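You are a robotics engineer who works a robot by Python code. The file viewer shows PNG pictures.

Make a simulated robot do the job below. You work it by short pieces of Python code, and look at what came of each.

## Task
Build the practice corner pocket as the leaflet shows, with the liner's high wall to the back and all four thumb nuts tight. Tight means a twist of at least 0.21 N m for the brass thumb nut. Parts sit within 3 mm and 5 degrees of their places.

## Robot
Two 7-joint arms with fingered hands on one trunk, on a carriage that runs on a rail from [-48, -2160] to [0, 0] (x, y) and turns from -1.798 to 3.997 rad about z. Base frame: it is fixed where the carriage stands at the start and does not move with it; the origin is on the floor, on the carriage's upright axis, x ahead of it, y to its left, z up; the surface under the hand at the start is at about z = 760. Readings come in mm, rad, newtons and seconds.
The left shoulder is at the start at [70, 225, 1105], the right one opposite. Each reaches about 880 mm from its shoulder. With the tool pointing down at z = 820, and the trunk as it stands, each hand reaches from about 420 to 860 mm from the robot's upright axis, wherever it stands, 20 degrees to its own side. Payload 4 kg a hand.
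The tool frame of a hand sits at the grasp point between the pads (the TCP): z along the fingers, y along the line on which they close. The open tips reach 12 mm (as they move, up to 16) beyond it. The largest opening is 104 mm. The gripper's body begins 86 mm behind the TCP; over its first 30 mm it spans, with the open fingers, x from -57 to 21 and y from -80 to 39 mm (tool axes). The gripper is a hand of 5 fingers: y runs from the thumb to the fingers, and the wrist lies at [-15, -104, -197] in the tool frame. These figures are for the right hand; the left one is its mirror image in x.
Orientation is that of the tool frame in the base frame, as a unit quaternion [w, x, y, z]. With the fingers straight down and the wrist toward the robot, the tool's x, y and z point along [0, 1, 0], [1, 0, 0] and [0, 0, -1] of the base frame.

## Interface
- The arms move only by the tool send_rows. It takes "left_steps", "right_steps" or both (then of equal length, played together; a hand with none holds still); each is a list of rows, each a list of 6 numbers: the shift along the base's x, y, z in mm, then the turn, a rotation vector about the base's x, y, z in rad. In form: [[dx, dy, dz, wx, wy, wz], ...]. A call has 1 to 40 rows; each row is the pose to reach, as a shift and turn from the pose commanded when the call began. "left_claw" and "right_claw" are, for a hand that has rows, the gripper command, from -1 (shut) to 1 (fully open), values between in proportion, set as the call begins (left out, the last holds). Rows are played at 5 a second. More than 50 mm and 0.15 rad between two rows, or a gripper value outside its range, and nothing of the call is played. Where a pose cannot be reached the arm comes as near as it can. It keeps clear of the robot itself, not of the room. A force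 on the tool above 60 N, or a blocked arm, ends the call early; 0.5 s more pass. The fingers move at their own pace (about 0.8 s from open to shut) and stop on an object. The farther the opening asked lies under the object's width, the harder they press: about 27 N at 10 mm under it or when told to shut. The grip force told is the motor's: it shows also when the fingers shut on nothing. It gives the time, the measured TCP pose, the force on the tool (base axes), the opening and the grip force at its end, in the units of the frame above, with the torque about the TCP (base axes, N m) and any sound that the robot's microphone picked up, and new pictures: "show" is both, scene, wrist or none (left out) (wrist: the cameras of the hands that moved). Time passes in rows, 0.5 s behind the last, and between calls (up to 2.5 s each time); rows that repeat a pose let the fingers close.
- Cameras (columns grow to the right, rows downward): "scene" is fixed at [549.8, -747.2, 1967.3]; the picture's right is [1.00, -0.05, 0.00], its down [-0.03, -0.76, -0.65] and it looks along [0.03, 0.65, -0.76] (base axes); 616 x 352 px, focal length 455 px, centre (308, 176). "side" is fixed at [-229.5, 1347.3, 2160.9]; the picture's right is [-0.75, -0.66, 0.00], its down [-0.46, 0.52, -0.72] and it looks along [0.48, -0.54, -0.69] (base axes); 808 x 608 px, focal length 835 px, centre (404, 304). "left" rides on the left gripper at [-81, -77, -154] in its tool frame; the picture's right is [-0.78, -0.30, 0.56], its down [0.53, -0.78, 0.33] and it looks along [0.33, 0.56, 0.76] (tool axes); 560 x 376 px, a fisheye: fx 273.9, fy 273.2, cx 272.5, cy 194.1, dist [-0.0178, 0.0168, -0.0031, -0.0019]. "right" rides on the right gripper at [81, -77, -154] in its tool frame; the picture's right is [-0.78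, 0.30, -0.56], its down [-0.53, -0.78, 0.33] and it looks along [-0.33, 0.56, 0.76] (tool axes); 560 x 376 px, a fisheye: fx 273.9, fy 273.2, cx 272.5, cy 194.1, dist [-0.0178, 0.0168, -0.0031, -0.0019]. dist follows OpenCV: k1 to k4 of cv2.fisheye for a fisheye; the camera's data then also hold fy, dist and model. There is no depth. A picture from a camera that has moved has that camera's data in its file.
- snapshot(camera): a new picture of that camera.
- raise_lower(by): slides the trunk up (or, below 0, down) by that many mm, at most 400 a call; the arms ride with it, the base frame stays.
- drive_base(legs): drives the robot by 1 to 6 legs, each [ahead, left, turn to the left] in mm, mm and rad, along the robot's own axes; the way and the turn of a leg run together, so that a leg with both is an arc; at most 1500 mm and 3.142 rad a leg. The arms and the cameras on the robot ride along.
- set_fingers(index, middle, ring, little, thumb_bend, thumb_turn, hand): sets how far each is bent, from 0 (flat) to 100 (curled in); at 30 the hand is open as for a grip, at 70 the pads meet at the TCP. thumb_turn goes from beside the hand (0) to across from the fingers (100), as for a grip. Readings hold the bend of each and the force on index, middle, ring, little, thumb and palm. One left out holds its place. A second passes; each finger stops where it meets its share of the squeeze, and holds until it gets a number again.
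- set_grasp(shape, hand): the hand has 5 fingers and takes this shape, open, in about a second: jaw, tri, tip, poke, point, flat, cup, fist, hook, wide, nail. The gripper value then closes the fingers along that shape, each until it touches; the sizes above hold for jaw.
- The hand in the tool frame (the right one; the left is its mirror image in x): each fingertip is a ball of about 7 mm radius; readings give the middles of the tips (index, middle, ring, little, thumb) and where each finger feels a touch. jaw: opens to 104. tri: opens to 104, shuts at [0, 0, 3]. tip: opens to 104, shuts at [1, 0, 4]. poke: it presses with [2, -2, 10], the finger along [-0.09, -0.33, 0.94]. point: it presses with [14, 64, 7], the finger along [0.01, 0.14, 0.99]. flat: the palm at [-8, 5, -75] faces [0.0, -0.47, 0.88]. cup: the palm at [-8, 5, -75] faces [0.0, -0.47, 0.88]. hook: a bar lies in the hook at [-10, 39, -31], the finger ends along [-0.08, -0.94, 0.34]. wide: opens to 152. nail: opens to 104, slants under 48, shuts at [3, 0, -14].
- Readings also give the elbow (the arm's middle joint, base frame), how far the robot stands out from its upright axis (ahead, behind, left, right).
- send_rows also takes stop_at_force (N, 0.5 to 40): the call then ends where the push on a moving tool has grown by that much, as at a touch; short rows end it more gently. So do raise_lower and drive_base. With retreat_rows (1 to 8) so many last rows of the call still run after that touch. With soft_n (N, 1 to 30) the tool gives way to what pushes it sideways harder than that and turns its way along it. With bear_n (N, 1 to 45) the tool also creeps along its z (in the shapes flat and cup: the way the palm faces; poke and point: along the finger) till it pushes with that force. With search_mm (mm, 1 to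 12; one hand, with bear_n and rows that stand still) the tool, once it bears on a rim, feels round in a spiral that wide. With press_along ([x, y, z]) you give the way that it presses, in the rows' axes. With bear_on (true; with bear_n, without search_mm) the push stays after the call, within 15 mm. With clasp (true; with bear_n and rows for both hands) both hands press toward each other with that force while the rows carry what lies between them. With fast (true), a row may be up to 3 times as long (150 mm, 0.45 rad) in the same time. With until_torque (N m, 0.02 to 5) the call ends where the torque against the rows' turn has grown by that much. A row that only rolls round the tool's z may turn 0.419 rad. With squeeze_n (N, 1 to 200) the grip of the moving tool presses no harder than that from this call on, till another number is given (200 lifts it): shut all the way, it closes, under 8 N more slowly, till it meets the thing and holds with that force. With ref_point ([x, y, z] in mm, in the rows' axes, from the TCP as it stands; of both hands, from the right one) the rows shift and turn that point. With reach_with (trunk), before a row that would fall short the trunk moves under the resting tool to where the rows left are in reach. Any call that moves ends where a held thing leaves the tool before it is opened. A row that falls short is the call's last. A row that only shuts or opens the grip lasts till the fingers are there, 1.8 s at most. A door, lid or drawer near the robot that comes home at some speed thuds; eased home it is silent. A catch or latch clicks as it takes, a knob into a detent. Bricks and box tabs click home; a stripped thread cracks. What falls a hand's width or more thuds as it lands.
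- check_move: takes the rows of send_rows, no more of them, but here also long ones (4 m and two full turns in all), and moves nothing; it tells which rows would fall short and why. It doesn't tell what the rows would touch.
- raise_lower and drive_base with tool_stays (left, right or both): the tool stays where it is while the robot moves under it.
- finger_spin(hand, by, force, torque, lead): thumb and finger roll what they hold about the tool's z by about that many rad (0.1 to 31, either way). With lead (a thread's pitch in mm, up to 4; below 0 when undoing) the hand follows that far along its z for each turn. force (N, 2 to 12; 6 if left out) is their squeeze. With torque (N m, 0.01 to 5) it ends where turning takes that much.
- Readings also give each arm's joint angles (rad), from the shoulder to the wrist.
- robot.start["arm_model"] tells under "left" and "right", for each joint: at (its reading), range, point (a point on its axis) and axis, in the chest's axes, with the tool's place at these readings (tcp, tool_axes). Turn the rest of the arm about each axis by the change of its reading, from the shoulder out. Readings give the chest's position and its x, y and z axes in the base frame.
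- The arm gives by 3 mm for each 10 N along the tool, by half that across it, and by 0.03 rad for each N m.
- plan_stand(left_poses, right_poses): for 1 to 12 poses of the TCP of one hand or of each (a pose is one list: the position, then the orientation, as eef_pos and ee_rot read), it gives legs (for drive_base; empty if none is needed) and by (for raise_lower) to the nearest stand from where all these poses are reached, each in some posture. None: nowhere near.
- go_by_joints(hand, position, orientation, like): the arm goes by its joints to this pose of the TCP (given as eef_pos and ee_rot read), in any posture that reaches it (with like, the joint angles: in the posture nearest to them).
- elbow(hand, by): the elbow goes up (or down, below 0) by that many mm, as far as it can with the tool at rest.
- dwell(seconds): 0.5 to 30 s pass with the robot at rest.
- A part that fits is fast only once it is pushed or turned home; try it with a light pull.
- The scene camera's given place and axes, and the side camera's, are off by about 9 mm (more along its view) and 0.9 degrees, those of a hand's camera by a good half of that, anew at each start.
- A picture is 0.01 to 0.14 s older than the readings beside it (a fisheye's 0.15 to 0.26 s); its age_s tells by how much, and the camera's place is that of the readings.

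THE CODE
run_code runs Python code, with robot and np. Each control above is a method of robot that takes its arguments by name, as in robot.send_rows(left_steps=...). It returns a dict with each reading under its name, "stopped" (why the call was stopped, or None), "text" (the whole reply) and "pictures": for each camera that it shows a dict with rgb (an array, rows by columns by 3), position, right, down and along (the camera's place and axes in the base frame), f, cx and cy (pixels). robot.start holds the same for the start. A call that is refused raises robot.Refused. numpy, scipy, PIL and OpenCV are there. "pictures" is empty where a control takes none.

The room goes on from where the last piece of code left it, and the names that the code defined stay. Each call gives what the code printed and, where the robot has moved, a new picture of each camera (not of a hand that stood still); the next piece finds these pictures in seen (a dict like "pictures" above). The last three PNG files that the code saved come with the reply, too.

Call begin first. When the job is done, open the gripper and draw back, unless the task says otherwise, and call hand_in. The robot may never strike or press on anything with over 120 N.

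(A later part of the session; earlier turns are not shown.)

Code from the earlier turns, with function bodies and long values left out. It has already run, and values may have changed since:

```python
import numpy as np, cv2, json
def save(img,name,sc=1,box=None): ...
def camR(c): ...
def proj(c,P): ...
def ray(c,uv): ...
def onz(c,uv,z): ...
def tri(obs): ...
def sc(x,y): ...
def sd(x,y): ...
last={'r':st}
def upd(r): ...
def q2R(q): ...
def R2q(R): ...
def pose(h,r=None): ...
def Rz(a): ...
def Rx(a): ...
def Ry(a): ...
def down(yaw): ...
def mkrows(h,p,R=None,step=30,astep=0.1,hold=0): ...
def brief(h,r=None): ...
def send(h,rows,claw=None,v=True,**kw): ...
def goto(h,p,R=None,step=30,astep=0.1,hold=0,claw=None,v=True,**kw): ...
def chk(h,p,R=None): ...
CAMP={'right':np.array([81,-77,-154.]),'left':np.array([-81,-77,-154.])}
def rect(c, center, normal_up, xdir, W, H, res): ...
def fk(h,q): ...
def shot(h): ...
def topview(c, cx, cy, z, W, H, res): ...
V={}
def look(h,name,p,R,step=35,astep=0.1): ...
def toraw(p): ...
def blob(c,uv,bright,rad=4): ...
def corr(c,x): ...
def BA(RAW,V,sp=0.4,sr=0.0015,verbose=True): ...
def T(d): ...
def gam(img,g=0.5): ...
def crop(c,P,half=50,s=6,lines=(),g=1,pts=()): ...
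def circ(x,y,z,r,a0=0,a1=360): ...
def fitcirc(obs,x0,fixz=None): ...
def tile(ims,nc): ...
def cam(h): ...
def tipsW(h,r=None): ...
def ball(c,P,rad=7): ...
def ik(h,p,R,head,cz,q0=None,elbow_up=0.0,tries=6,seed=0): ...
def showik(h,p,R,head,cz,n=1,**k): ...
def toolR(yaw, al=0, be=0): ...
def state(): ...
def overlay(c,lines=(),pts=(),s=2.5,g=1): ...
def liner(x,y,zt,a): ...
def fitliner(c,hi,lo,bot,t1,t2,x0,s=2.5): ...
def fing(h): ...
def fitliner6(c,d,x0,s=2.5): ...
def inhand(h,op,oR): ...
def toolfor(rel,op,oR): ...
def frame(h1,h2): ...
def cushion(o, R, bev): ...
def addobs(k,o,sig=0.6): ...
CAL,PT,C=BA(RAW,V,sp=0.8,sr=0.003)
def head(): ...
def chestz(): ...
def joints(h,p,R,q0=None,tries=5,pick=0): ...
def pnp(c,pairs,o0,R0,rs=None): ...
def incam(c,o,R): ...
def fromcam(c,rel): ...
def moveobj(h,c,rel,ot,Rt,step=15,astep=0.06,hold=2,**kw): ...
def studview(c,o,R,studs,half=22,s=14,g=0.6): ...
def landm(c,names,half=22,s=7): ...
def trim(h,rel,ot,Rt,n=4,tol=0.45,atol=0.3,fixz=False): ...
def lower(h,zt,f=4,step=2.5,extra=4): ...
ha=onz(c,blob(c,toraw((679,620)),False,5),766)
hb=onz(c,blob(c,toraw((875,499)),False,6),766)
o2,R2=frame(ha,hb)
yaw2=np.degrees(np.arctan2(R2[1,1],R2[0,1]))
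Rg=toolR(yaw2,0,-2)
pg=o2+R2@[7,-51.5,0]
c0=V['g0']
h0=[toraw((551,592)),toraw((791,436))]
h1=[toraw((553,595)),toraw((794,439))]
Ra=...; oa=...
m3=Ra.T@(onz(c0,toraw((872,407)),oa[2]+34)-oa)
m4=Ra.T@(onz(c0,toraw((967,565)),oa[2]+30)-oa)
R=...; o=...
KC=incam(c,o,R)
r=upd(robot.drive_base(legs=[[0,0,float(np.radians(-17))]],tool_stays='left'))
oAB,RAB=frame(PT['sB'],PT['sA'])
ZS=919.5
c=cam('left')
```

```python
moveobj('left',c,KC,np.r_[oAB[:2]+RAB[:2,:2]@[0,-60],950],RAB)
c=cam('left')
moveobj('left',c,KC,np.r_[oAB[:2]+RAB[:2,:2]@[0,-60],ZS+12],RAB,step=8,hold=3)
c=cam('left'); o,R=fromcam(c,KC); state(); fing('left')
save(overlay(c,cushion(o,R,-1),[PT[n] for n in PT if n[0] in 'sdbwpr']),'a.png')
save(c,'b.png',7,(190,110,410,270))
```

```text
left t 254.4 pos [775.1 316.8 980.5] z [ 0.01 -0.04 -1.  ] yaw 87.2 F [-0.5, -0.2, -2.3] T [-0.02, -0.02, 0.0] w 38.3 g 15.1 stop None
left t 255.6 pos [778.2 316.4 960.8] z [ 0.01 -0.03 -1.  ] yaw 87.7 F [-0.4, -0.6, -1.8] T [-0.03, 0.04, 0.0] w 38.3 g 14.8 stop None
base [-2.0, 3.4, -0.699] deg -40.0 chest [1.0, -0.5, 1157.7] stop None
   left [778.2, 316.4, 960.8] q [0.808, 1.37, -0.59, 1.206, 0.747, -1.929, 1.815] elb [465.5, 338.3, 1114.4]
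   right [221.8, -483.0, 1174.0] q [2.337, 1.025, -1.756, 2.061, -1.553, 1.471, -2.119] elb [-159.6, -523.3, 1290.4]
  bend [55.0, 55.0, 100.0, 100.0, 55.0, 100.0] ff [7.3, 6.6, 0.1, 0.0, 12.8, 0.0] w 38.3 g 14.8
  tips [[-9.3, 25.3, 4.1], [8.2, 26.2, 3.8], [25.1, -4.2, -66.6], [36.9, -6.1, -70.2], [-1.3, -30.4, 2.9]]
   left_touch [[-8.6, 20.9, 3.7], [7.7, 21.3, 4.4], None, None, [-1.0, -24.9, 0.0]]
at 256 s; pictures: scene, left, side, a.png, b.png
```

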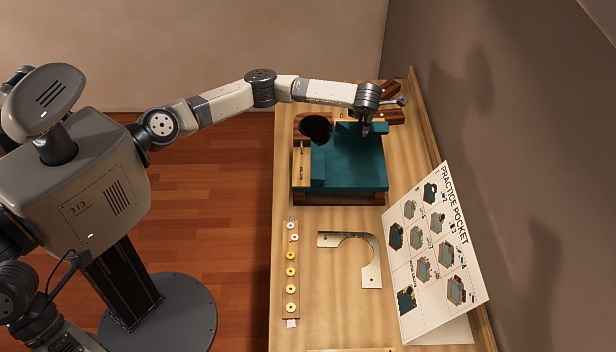

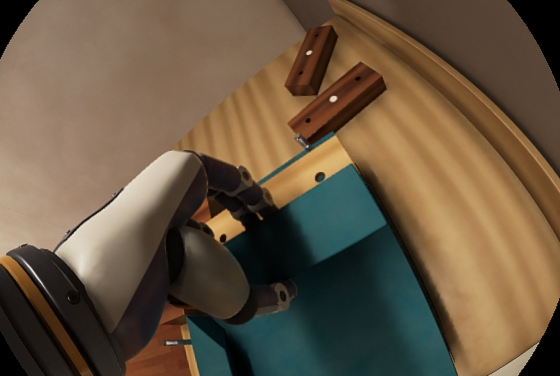

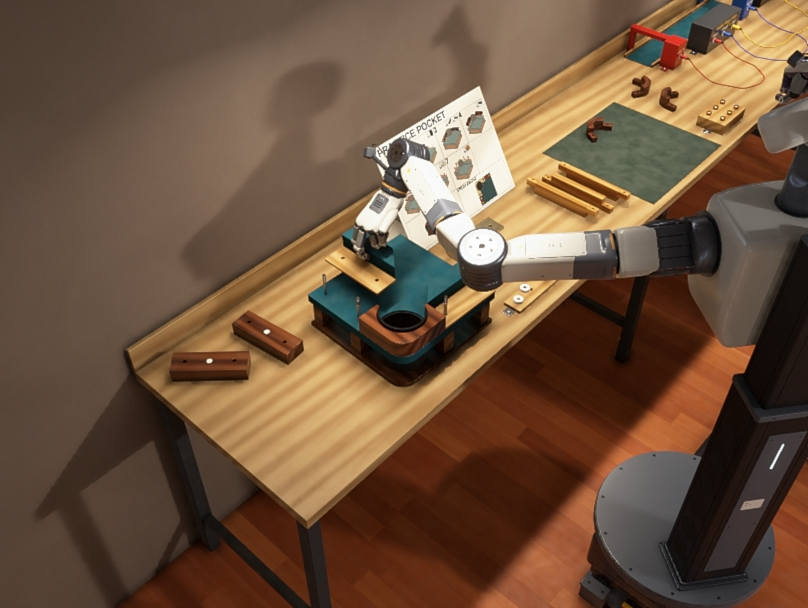

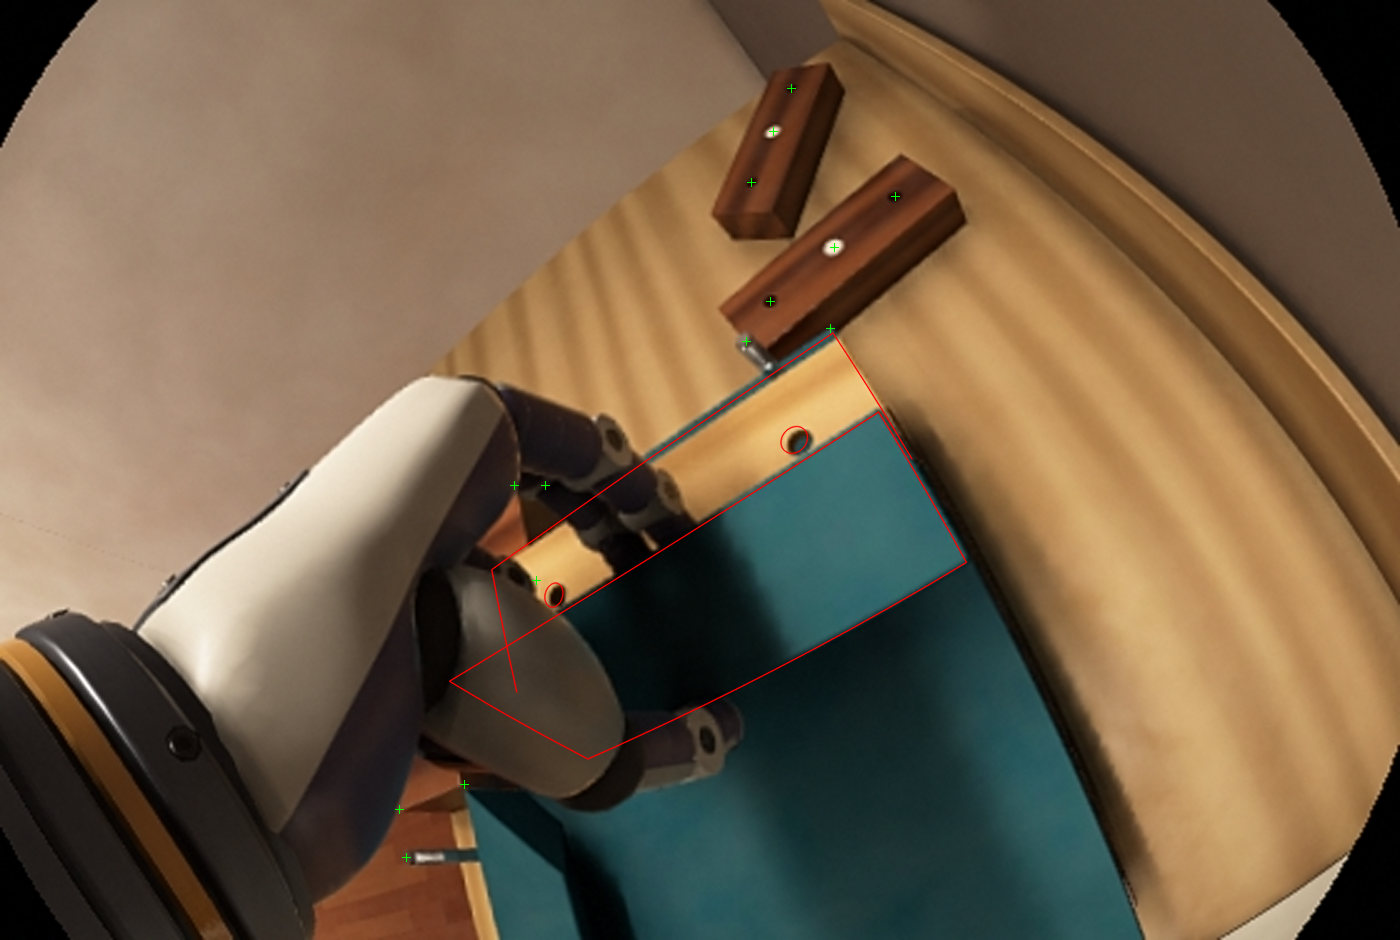

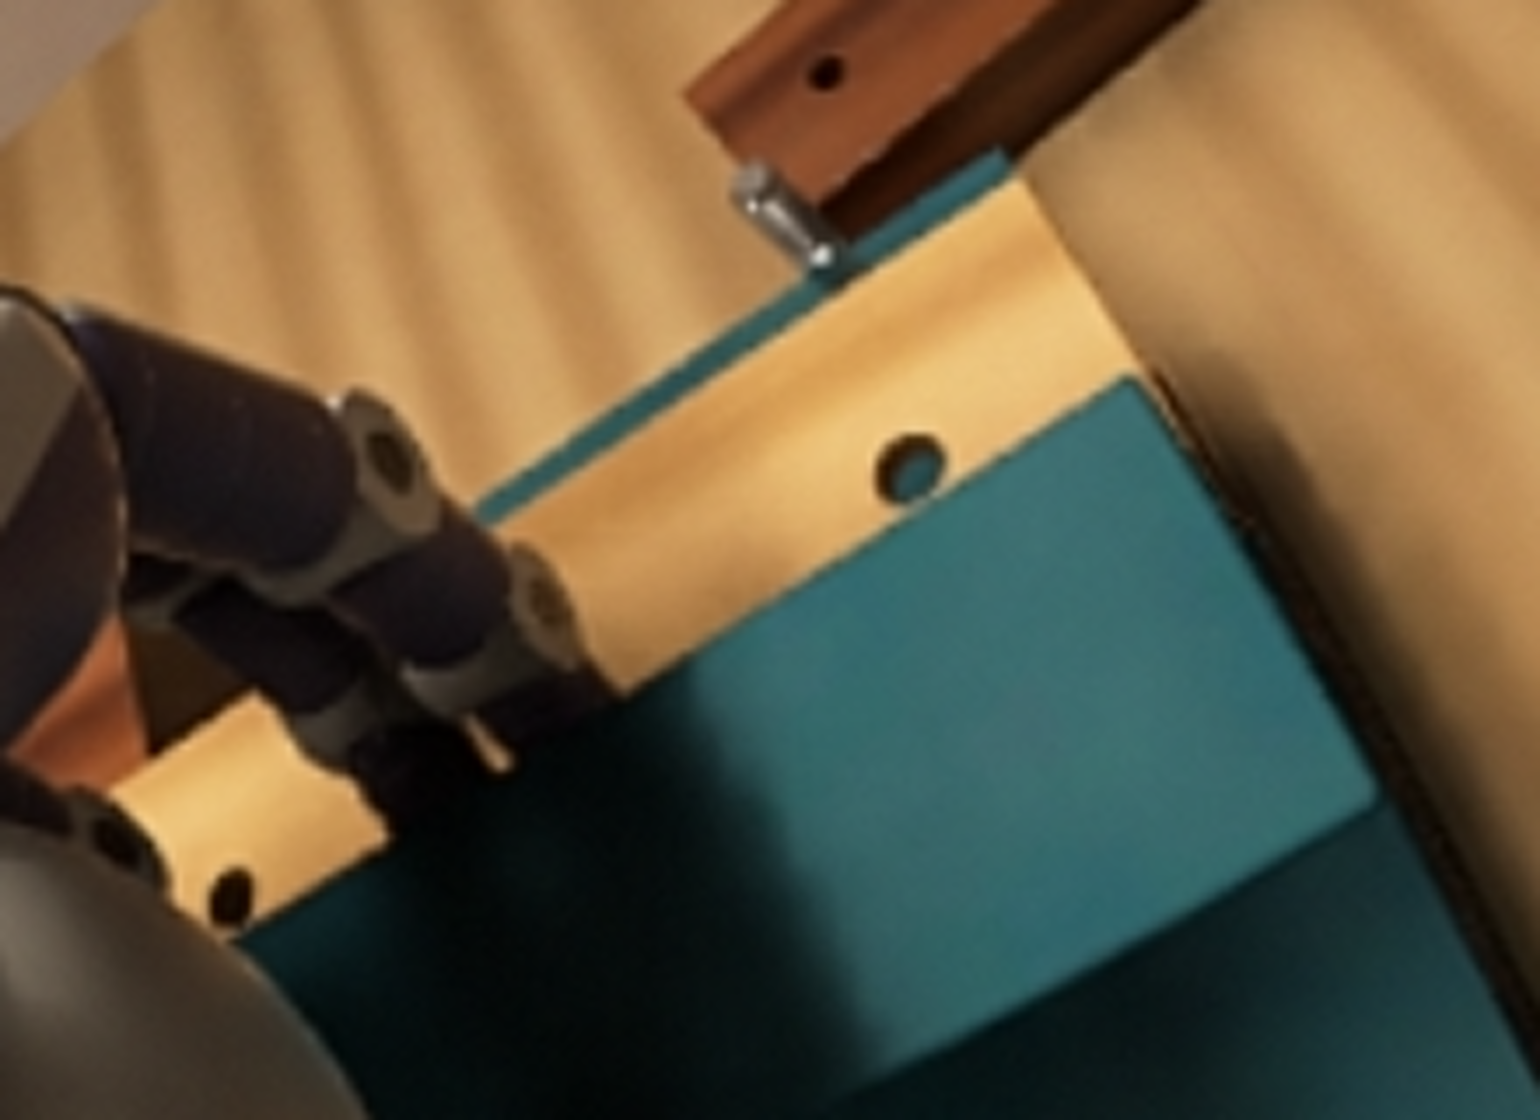

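```python
def r7(x,y,x0=190,y0=110,s=7): return np.array([(x+0.5)/s-0.5+x0,(y+0.5)/s-0.5+y0])
o,R=pnp(c,[((-55,0,0),r7(232,896),0.3),((55,0,0),r7(911,470),0.3),((85,28.5,0),r7(1020,176),0.5),(m3,r7(1130,374),0.4),(m4,r7(1388,800),0.6)],o,R,rs=0.02)
KC=incam(c,o,R)
print(onz(c,r7(750,182),ZS),PT['sA'])
for n in ['dot1','dot2']:
    uv=proj(c,PT[n])[0]; b=blob(c,uv,True,5); print(n,b-uv)
print(r7(1000,146)-proj(c,PT['deckPP'])[0],r7(750,182)-proj(c,PT['sA'])[0])
tgt=np.r_[oAB[:2]+[-0.2,0],ZS+10]
moveobj('left',c,KC,tgt,RAB,step=10)
c=trim('left',KC,tgt,RAB); o,R=fromcam(c,KC)
save(tile(studview(c,o,R,[((55,0,0),'sA'),((-55,0,0),'sB')])+[tile(landm(c,['dot1','dot2','r1hf','sC']),2)],3),'a.png')
```

```text
pnp d [ 0.83 -0.31 -2.22] [-2.4   0.78 -0.06] res [ 0.2  0.3 -0.5 -0.7  0.1 -0.1  0.6  0.5 -0.3  0. ]
[830.4  425.12 919.5 ] [831.41 423.34 919.5 ]
dot1 [-0.27  0.04]
dot2 [-0.36  0.22]
[ 0.53 -0.45] [-1.5  -0.52]
left t 257.3 pos [779.4 376.5 959. ] z [ 0.02  0.01 -1.  ] yaw 87.4 F [-0.4, 0.5, -2.6] T [-0.04, 0.02, -0.02] w 38.3 g 14.9 stop None
 trim [0.87 0.01 0.23] [ 0.22 -0.01 -0.03]
 trim [-1.32 -0.39 -0.22] [-0.16  0.03  0.01]
 trim [ 0.25 -0.35  0.27] [-0.31 -0.01 -0.01]
sA hole-stud [-0.6   0.36  9.7 ]
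sB hole-stud [-0.3   0.33 10.05]
at 259 s; pictures: scene, left, side, a.png
```

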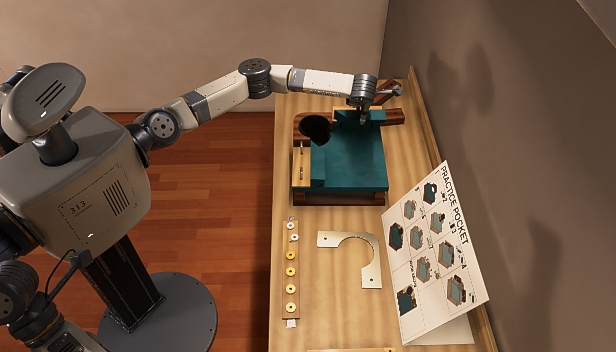

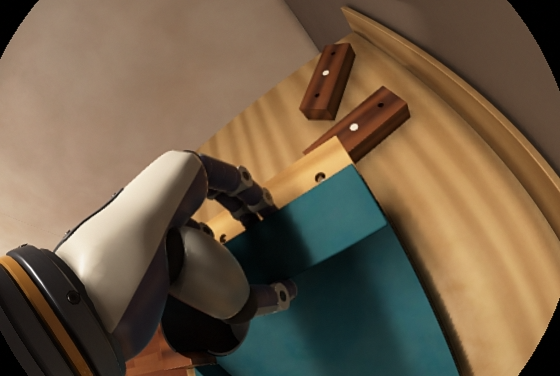

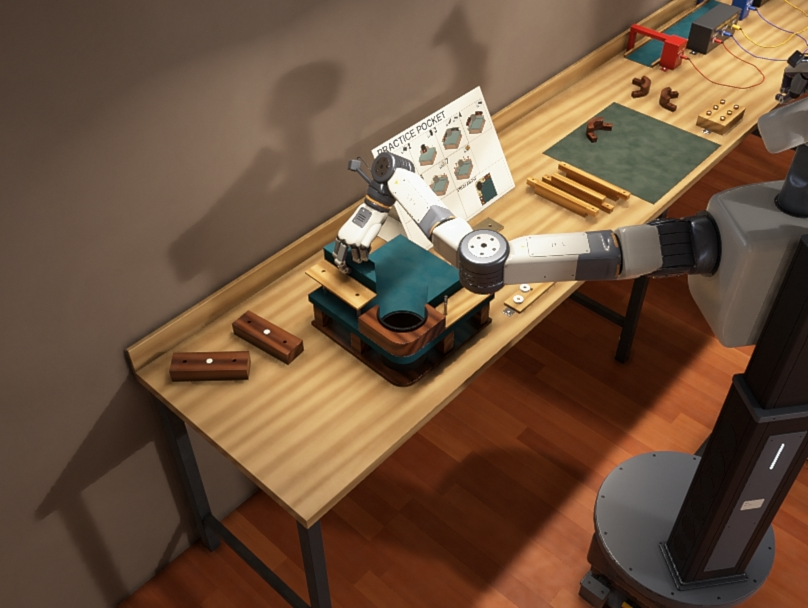

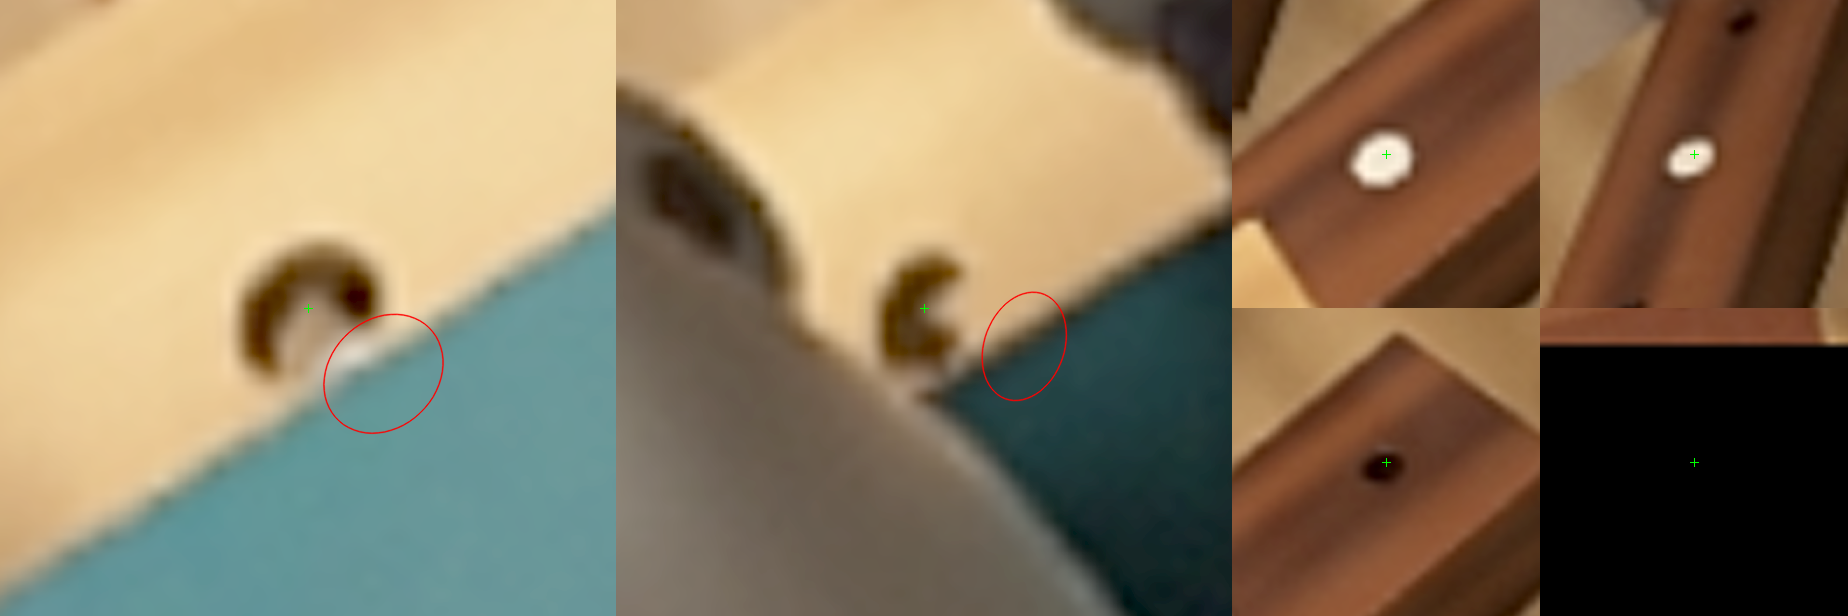

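```python
r=send('left',[[0,0,-1.5*(i+1),0,0,0] for i in range(13)],stop_at_force=2.5); fing('left')
c=cam('left'); o,R=fromcam(c,KC); print(o)
save(tile(studview(c,o,R,[((55,0,0),'sA'),((-55,0,0),'sB')])+[tile(landm(c,['dot1','dot2','r1hf','r1hn']),2)],3),'a.png')
```

```text
left t 262.4 pos [777.9 376.  938.4] z [ 0.02  0.02 -1.  ] yaw 87.4 F [0.8, 1.4, -2.6] T [0.0, 0.0, -0.01] w 38.5 g 15.1 stop None
  bend [56.0, 55.0, 100.0, 100.0, 55.0, 100.0] ff [8.1, 7.3, 0.1, 0.0, 12.8, 0.0] w 38.5 g 15.1
  tips [[-9.3, 25.3, 4.1], [8.2, 26.2, 3.8], [25.1, -4.2, -66.6], [36.9, -6.1, -70.2], [0.6, -29.9, 3.0]]
   left_touch [[-9.3, 21.7, 4.0], [8.7, 22.0, 4.5], None, None, [-0.1, -25.8, -1.0]]
[774.95 425.48 909.2 ]
sA hole-stud [ -1.53  -0.63 -10.33]
sB hole-stud [-1.24 -0.66 -9.97]
at 262 s; pictures: scene, left, side, a.png
```

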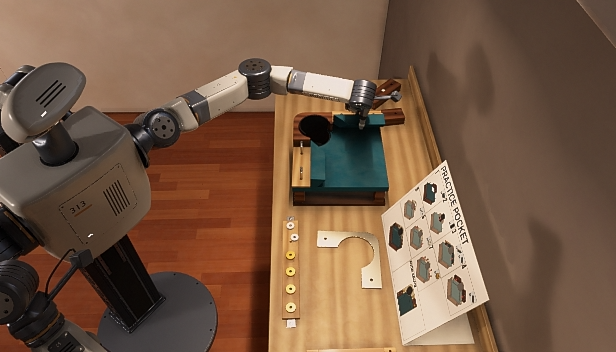

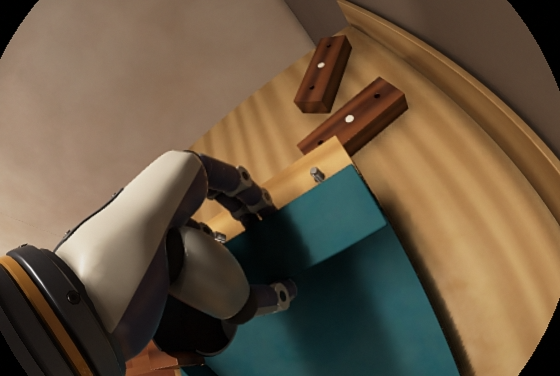

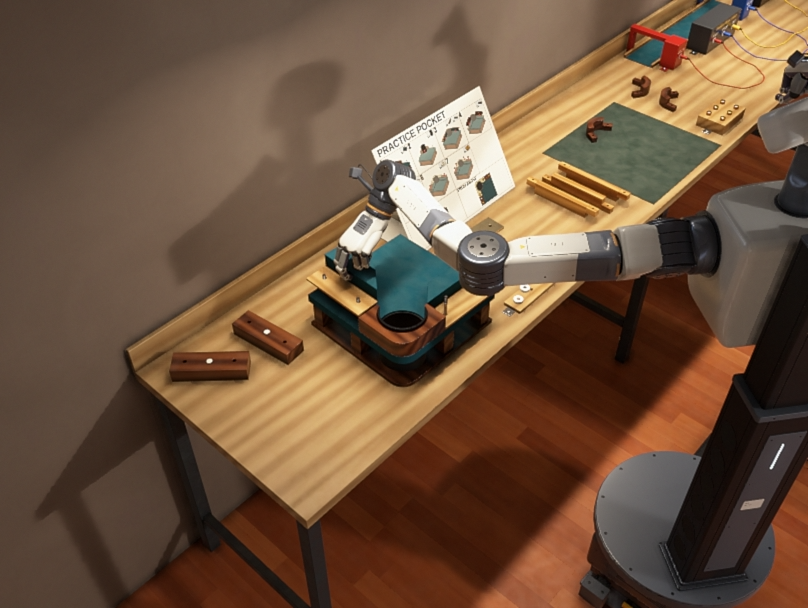

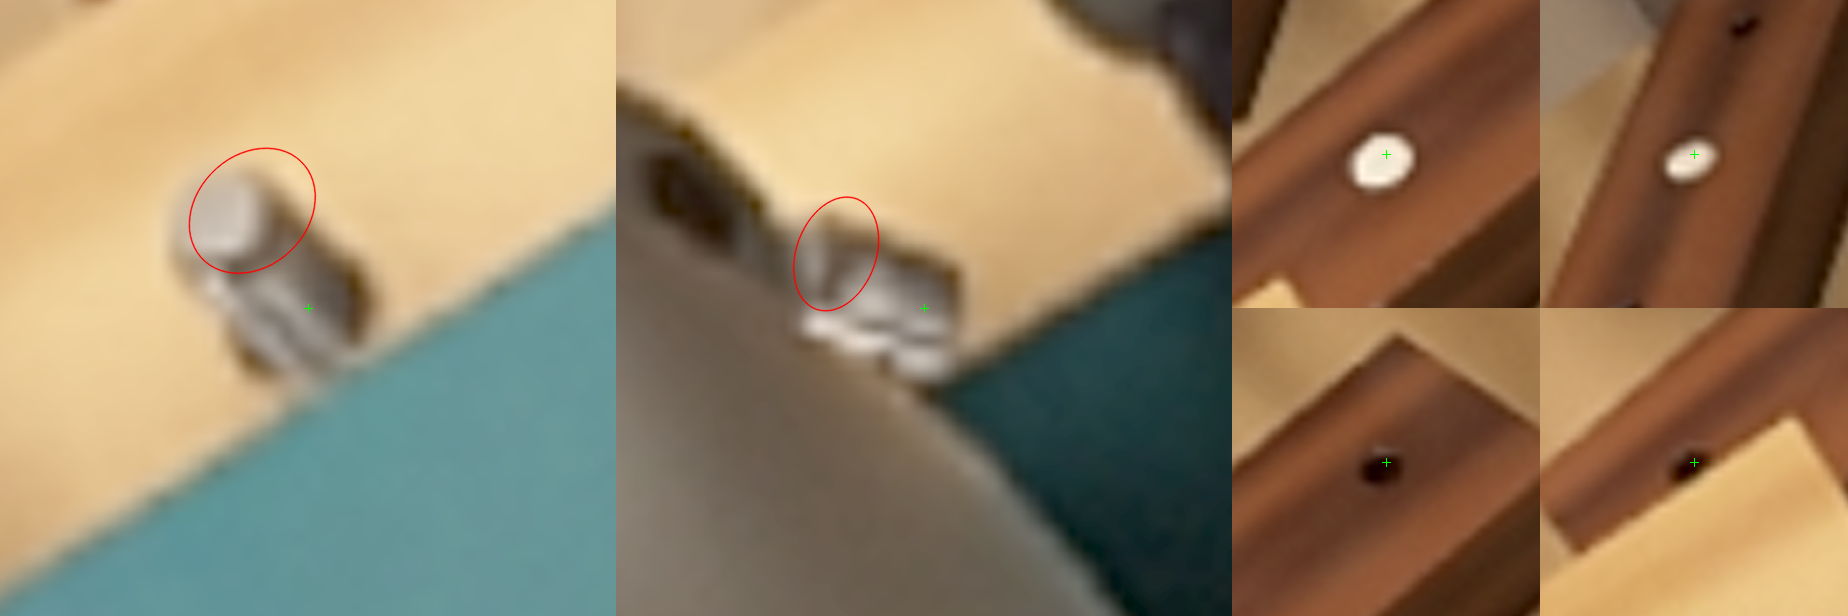

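```python
send('left',[[0.6,0.3,0,0,0,0]]*2)
r=lower('left',894,4,step=2); fing('left')
c=cam('left'); o,R=fromcam(c,KC); print(o)
if o[2]<869:
    send('left',[[0]*6]*4,claw=0.15)
    send('left',[[0,0,10*(i+1),0,0,0] for i in range(9)]+[[0,0,90,0,0,0]]*2)
    c=cam('left')
save(overlay(c,cushion(np.r_[oAB[:2],866],RAB,-1)),'a.png')
```

```text
left t 262.9 pos [778.1 376.1 938.3] z [ 0.02  0.02 -1.  ] yaw 87.4 F [-0.1, 0.8, -2.7] T [-0.02, 0.01, -0.01] w 38.5 g 15.1 stop None
left t 268.5 pos [778.  375.2 893.4] z [ 0.02  0.02 -1.  ] yaw 87.4 F [0.2, 0.9, -2.0] T [0.13, -0.01, 0.03] w 39.0 g 14.7 stop stopped in row 25 (left hand): the force on the tool changed by as much as was asked; the commanded pose now lies on the row's line, as far along as the tool got
  bend [56.0, 56.0, 100.0, 100.0, 55.0, 100.0] ff [8.0, 7.3, 0.0, 0.1, 13.7, 0.1] w 39.0 g 14.7
  tips [[-9.2, 25.3, 3.5], [8.2, 26.2, 3.8], [25.1, -4.2, -66.6], [36.9, -6.1, -70.2], [0.6, -29.9, 3.0]]
   left_touch [[-8.7, 20.9, 3.2], [7.6, 20.8, 3.5], None, None, [-0.4, -25.9, -1.2]]
[774.4  426.74 865.61]
left t 270.9 pos [778.2 374.9 893.8] z [ 0.02  0.02 -1.  ] yaw 87.4 F [0.7, -0.2, -0.2] T [-0.01, -0.02, 0.01] w 59.6 g 0.0 stop None
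left t 273.2 pos [777.1 375.  984. ] z [ 0.02  0.02 -1.  ] yaw 87.4 F [-0.2, 0.0, -0.1] T [0.01, 0.03, 0.04] w 59.6 g 0.1 stop None
at 273 s; pictures: scene, left, side, a.png
```

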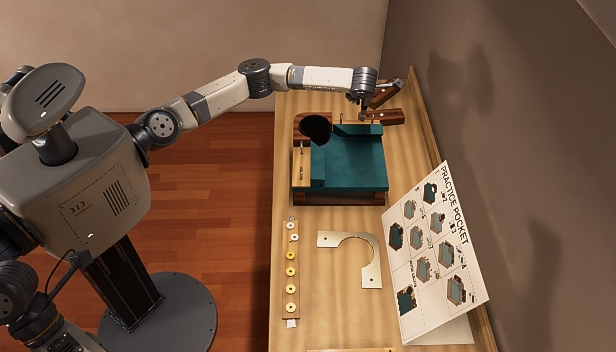

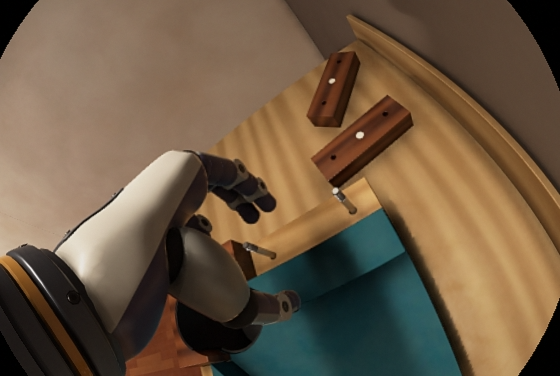

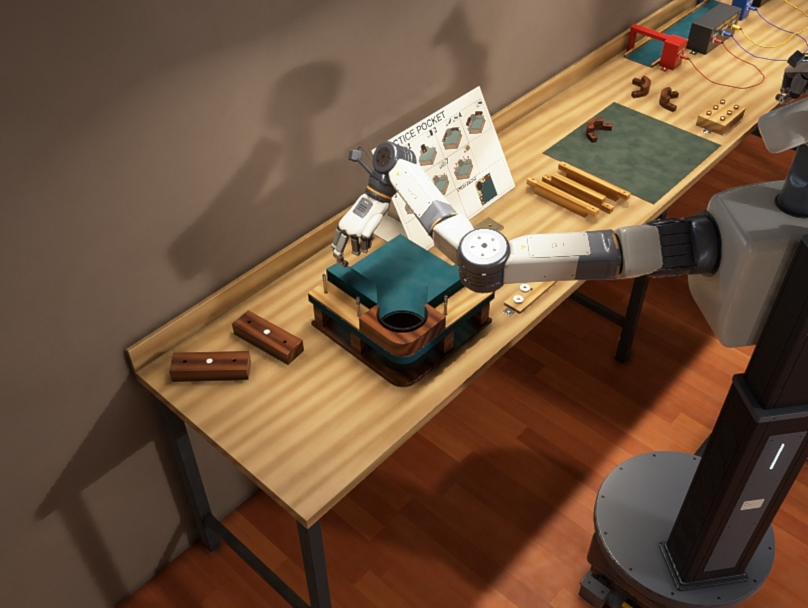

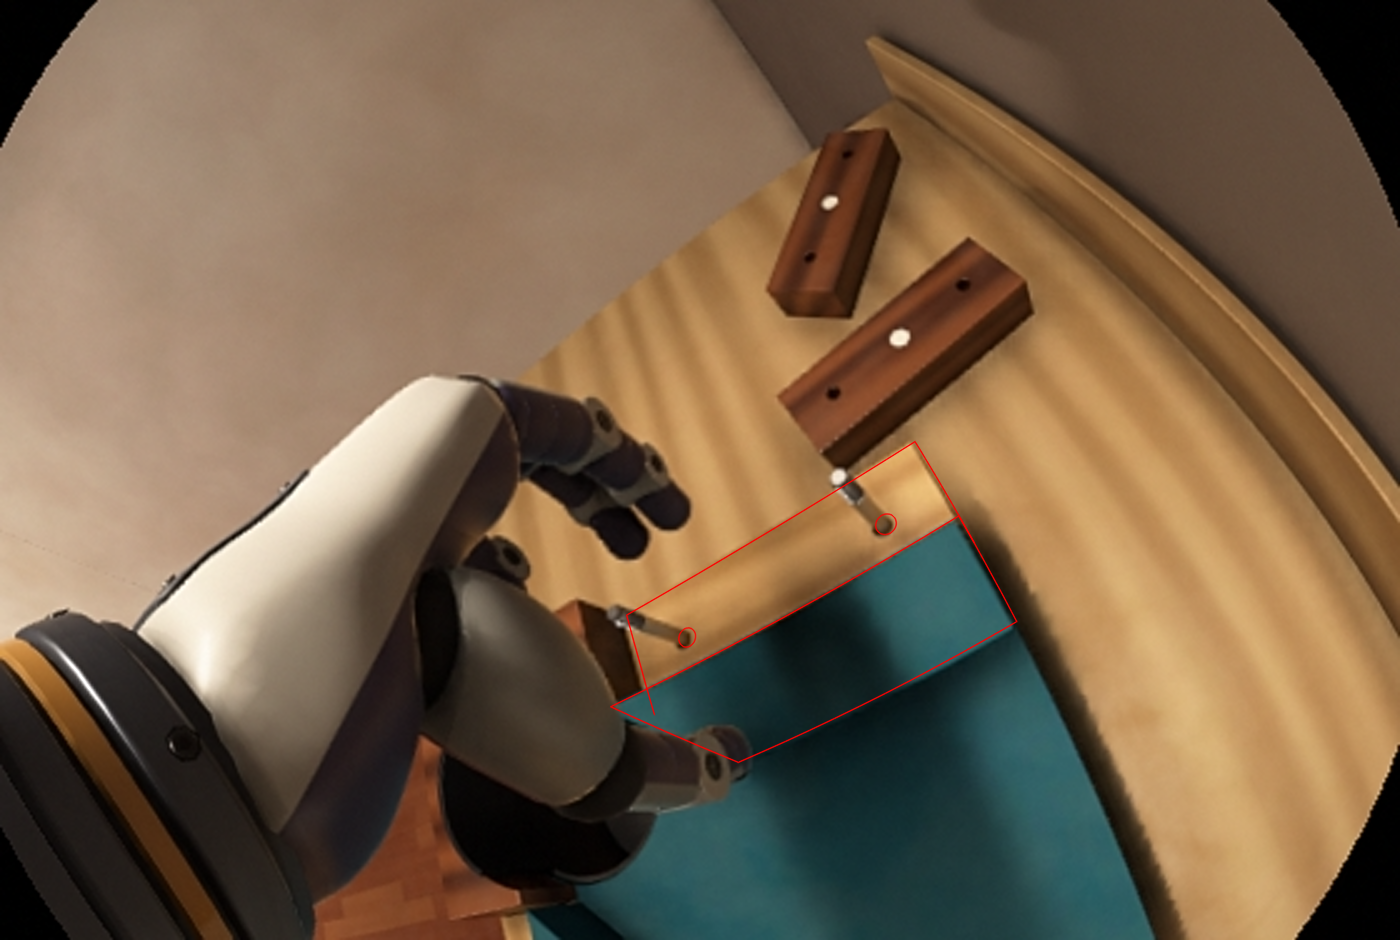

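```python
goto('left',[720,500,1020],down(25),step=25); state()
r=upd(robot.set_grasp(shape='point',hand='left')); fing('left')
TIP=np.array(last['r']['left_fingertips'][0]); print(TIP)
def tippose(P,R): return np.array(P,float)-R@TIP
for nm,P,R,hd,cz in [('r1',PT['r1hn']+[0,0,6],toolR(25,0,0),-40,1080),('r1 end',[590,600,802],toolR(25,0,0),-40,1080),('r1 end',[590,600,802],toolR(25,0,0),-30,1080),('r2',PT['r2hn']+[0,0,6],toolR(30,0,22),-35,1000),('r2',PT['r2hn']+[0,0,6],toolR(32,5,25),-35,1000),('r2',PT['r2hn']+[0,0,6],toolR(32,0,25),-35,1050)]:
    p=tippose(P,R); print(nm,p,'cam',p+R@CAMP['left']); showik('left',p,R,hd,cz,tries=2)
c=cam('left'); save(overlay(c,[ball(c,P) for P in tipsW('left')]),'a.png')
```

```text
left t 275.8 pos [ 721.4  499.9 1020.4] z [ 0.  0. -1.] yaw 24.7 F [-0.5, 0.5, -0.1] T [-0.01, -0.05, -0.02] w 59.6 g 0.1 stop None
base [-2.0, 3.4, -0.699] deg -40.0 chest [-1.1, 0.8, 1157.2] stop None
   left [721.4, 499.9, 1020.4] q [0.932, 2.093, -1.229, 1.319, 1.616, -0.845, 0.52] elb [301.2, 435.2, 1255.5]
   right [220.8, -481.0, 1173.5] q [2.337, 1.025, -1.756, 2.061, -1.553, 1.471, -2.119] elb [-164.0, -521.0, 1286.8]
  bend [26.0, 99.0, 96.0, 96.0, 98.0, 60.0] ff [0.0, 0.1, 0.1, 0.1, 0.0, 0.0] w 0.0 g 0.0
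  tips [[-13.8, 66.8, -2.2], [9.5, -7.1, -54.6], [25.3, -11.2, -56.7], [37.9, -9.8, -61.2], [-18.2, 33.9, -28.1]]
[-13.8  66.8  -2.2]
r1 [774.9  535.39 800.66] cam [739.35 429.44 954.66]
err 0.0 margin 0.80 [ 0.79  1.76 -1.46  0.89  1.95 -0.54  0.28] elbow [ 392.  406. 1113.] wrist [674. 505. 998.]
r1 end [523.63 584.28 799.8 ] cam [488.07 478.32 953.8 ]
err 0.0 margin 0.37 [ 0.25  2.19 -1.93  1.6   1.53  0.41  1.1 ] elbow [ 344.  381. 1255.] wrist [423. 554. 997.]
r1 end [523.63 584.28 799.8 ] cam [488.07 478.32 953.8 ]
err 0.0 margin 0.36 [ 0.65  2.21 -1.67  1.67  1.64 -0.11  0.64] elbow [ 217.  464. 1226.] wrist [423. 554. 997.]
r2 [823.86 645.08 776.24] cam [752.57 510.39 890.18]
err 0.0 margin 0.46 [ 0.37  1.2   0.77  0.49  0.54 -0.66 -0.17] elbow [414. 378. 903.] wrist [669. 573. 920.]
r2 [827.24 641.52 771.99] cam [750.68 509.53 885.67]
err 0.0 margin 0.52 [ 0.26  1.16  0.83  0.56  0.58 -0.61 -0.07] elbow [405. 380. 886.] wrist [662. 570. 905.]
r2 [825.82 643.8  773.08] cam [754.37 503.64 880.11]
err 0.0 margin 0.41 [ 0.13  1.26  0.28  0.44  0.95 -0.38  0.13] elbow [399. 392. 953.] wrist [667. 562. 908.]
at 277 s; pictures: scene, left, side, a.png
```

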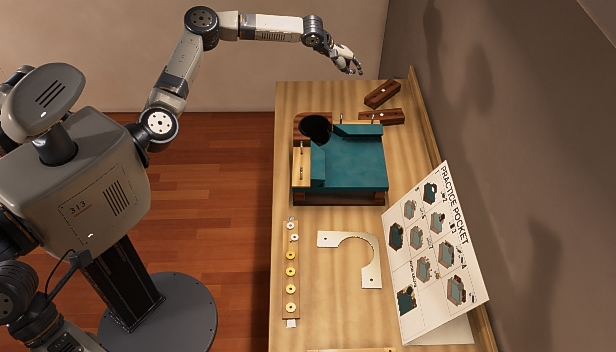

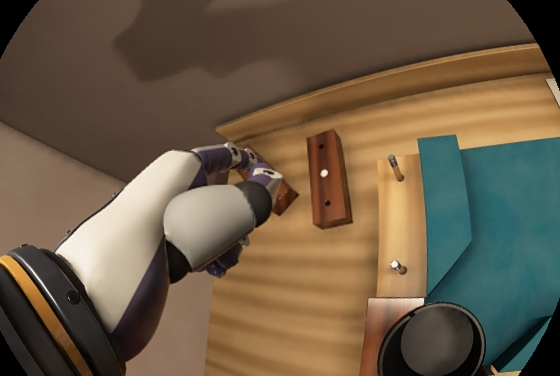

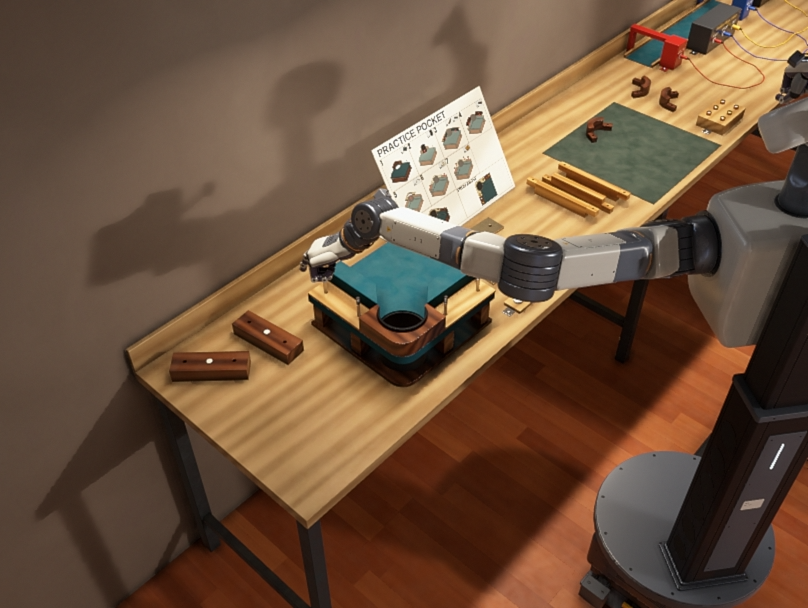

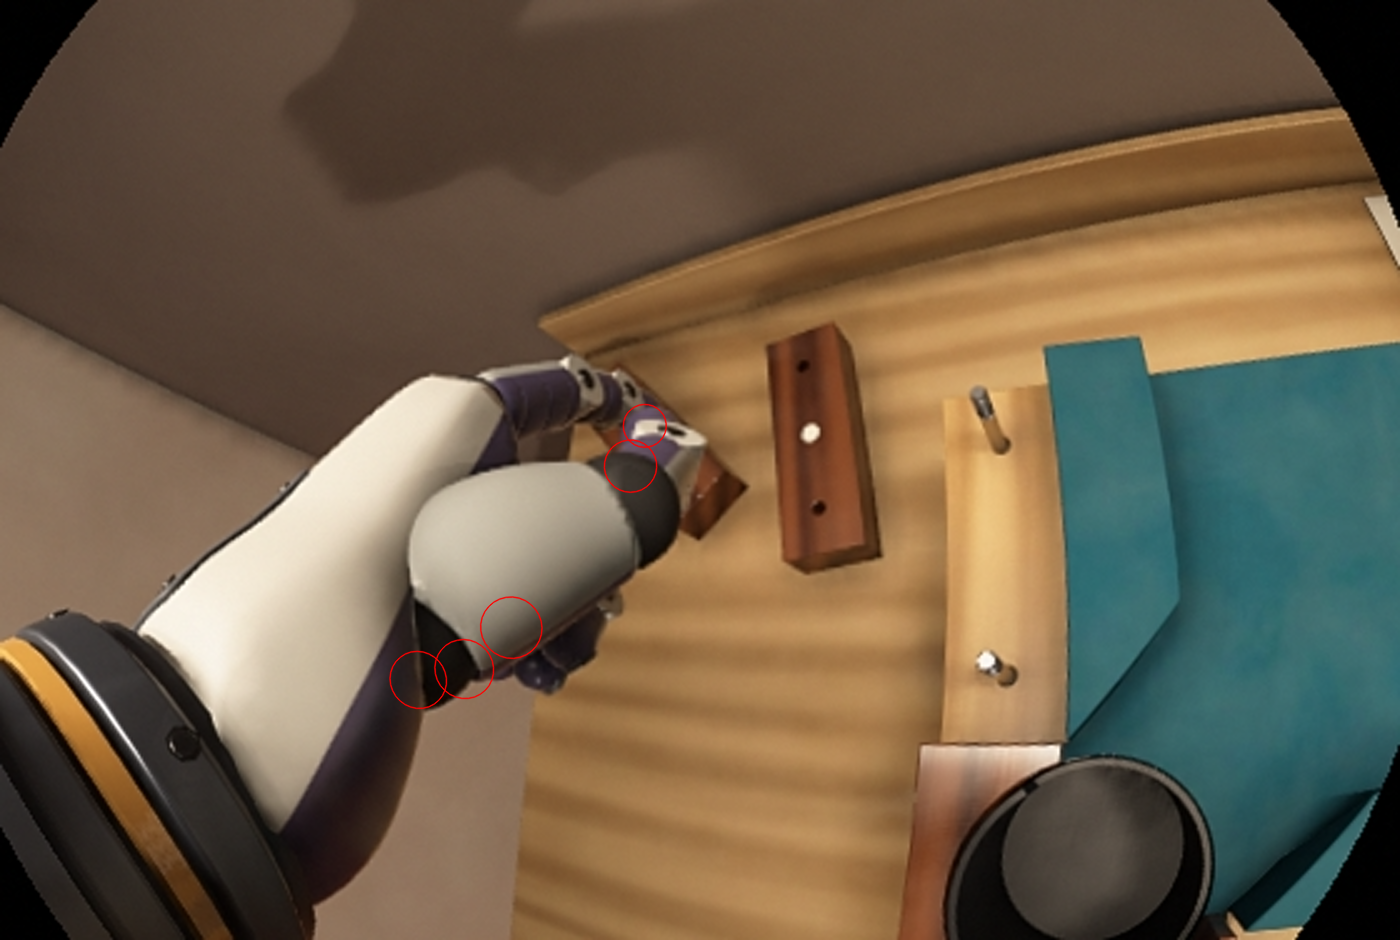

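```python
r=upd(robot.drive_base(legs=[[0,0,float(np.radians(7))]],tool_stays='left'))
r=upd(robot.raise_lower(by=-90,tool_stays='left')); state()
Rd=toolR(9,0,3); P=np.r_[PT['r1hn'][:2],802]
p=tippose(P,Rd); print(p,p+Rd@CAMP['left']); chk('left',p,Rd)
goto('left',p+[0,0,100],Rd,step=25)
goto('left',p+[0,0,20],Rd,step=12,hold=3,stop_at_force=5); state()
c=cam('left'); save(overlay(c,[ball(c,P) for P in tipsW('left')[:1]],[PT['r1hn'],PT['dot1'],PT['dot2']]),'a.png'); print(tipsW('left'))
```

```text
base [-0.1, 1.8, -0.576] deg -33.0 chest [-0.4, 0.4, 1067.3] stop None
   left [720.1, 500.8, 1018.9] q [0.777, 1.915, -0.684, 1.225, 1.475, -1.189, 0.478] elb [307.2, 455.1, 1149.0]
   right [278.6, -452.3, 1084.5] q [2.337, 1.023, -1.756, 2.063, -1.553, 1.471, -2.117] elb [-96.2, -539.0, 1201.0]
[773.34 554.33 796.31] [702.11 461.04 946.07]
every row is in reach
left fingertips at the last pose, as now bent (base frame): [[838.0, 550.0, 800.0], [762.0, 562.0, 853.0], [757.0, 577.0, 859.0], [755.0, 588.0, 863.0], [805.0, 541.0, 825.0]]
left t 282.7 pos [773.8 553.3 898.3] z [ 0.05  0.01 -1.  ] yaw 9.3 F [0.1, -0.8, 0.2] T [0.0, 0.01, -0.02] w 0.0 g 0.0 stop None
left t 286.8 pos [771.6 554.  814.2] z [ 0.05  0.01 -1.  ] yaw 8.8 F [0.2, -0.2, 0.1] T [-0.01, 0.02, -0.02] w 0.0 g 0.1 stop None
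base [-0.1, 1.8, -0.576] deg -33.0 chest [-0.4, 0.4, 1067.4] stop None
   left [771.6, 554.0, 814.2] q [0.86, 1.646, -1.264, 0.787, 2.063, -0.641, -0.26] elb [367.9, 436.2, 1077.3]
   right [278.8, -451.9, 1083.6] q [2.335, 1.025, -1.756, 2.063, -1.555, 1.471, -2.117] elb [-96.2, -539.0, 1201.0]
[[835.63 549.79 817.34]
 [760.   562.18 870.7 ]
 [755.41 576.61 876.57]
 [753.76 587.87 880.45]
 [801.77 540.62 842.2 ]]
at 287 s; pictures: scene, right, left, side, a.png
```

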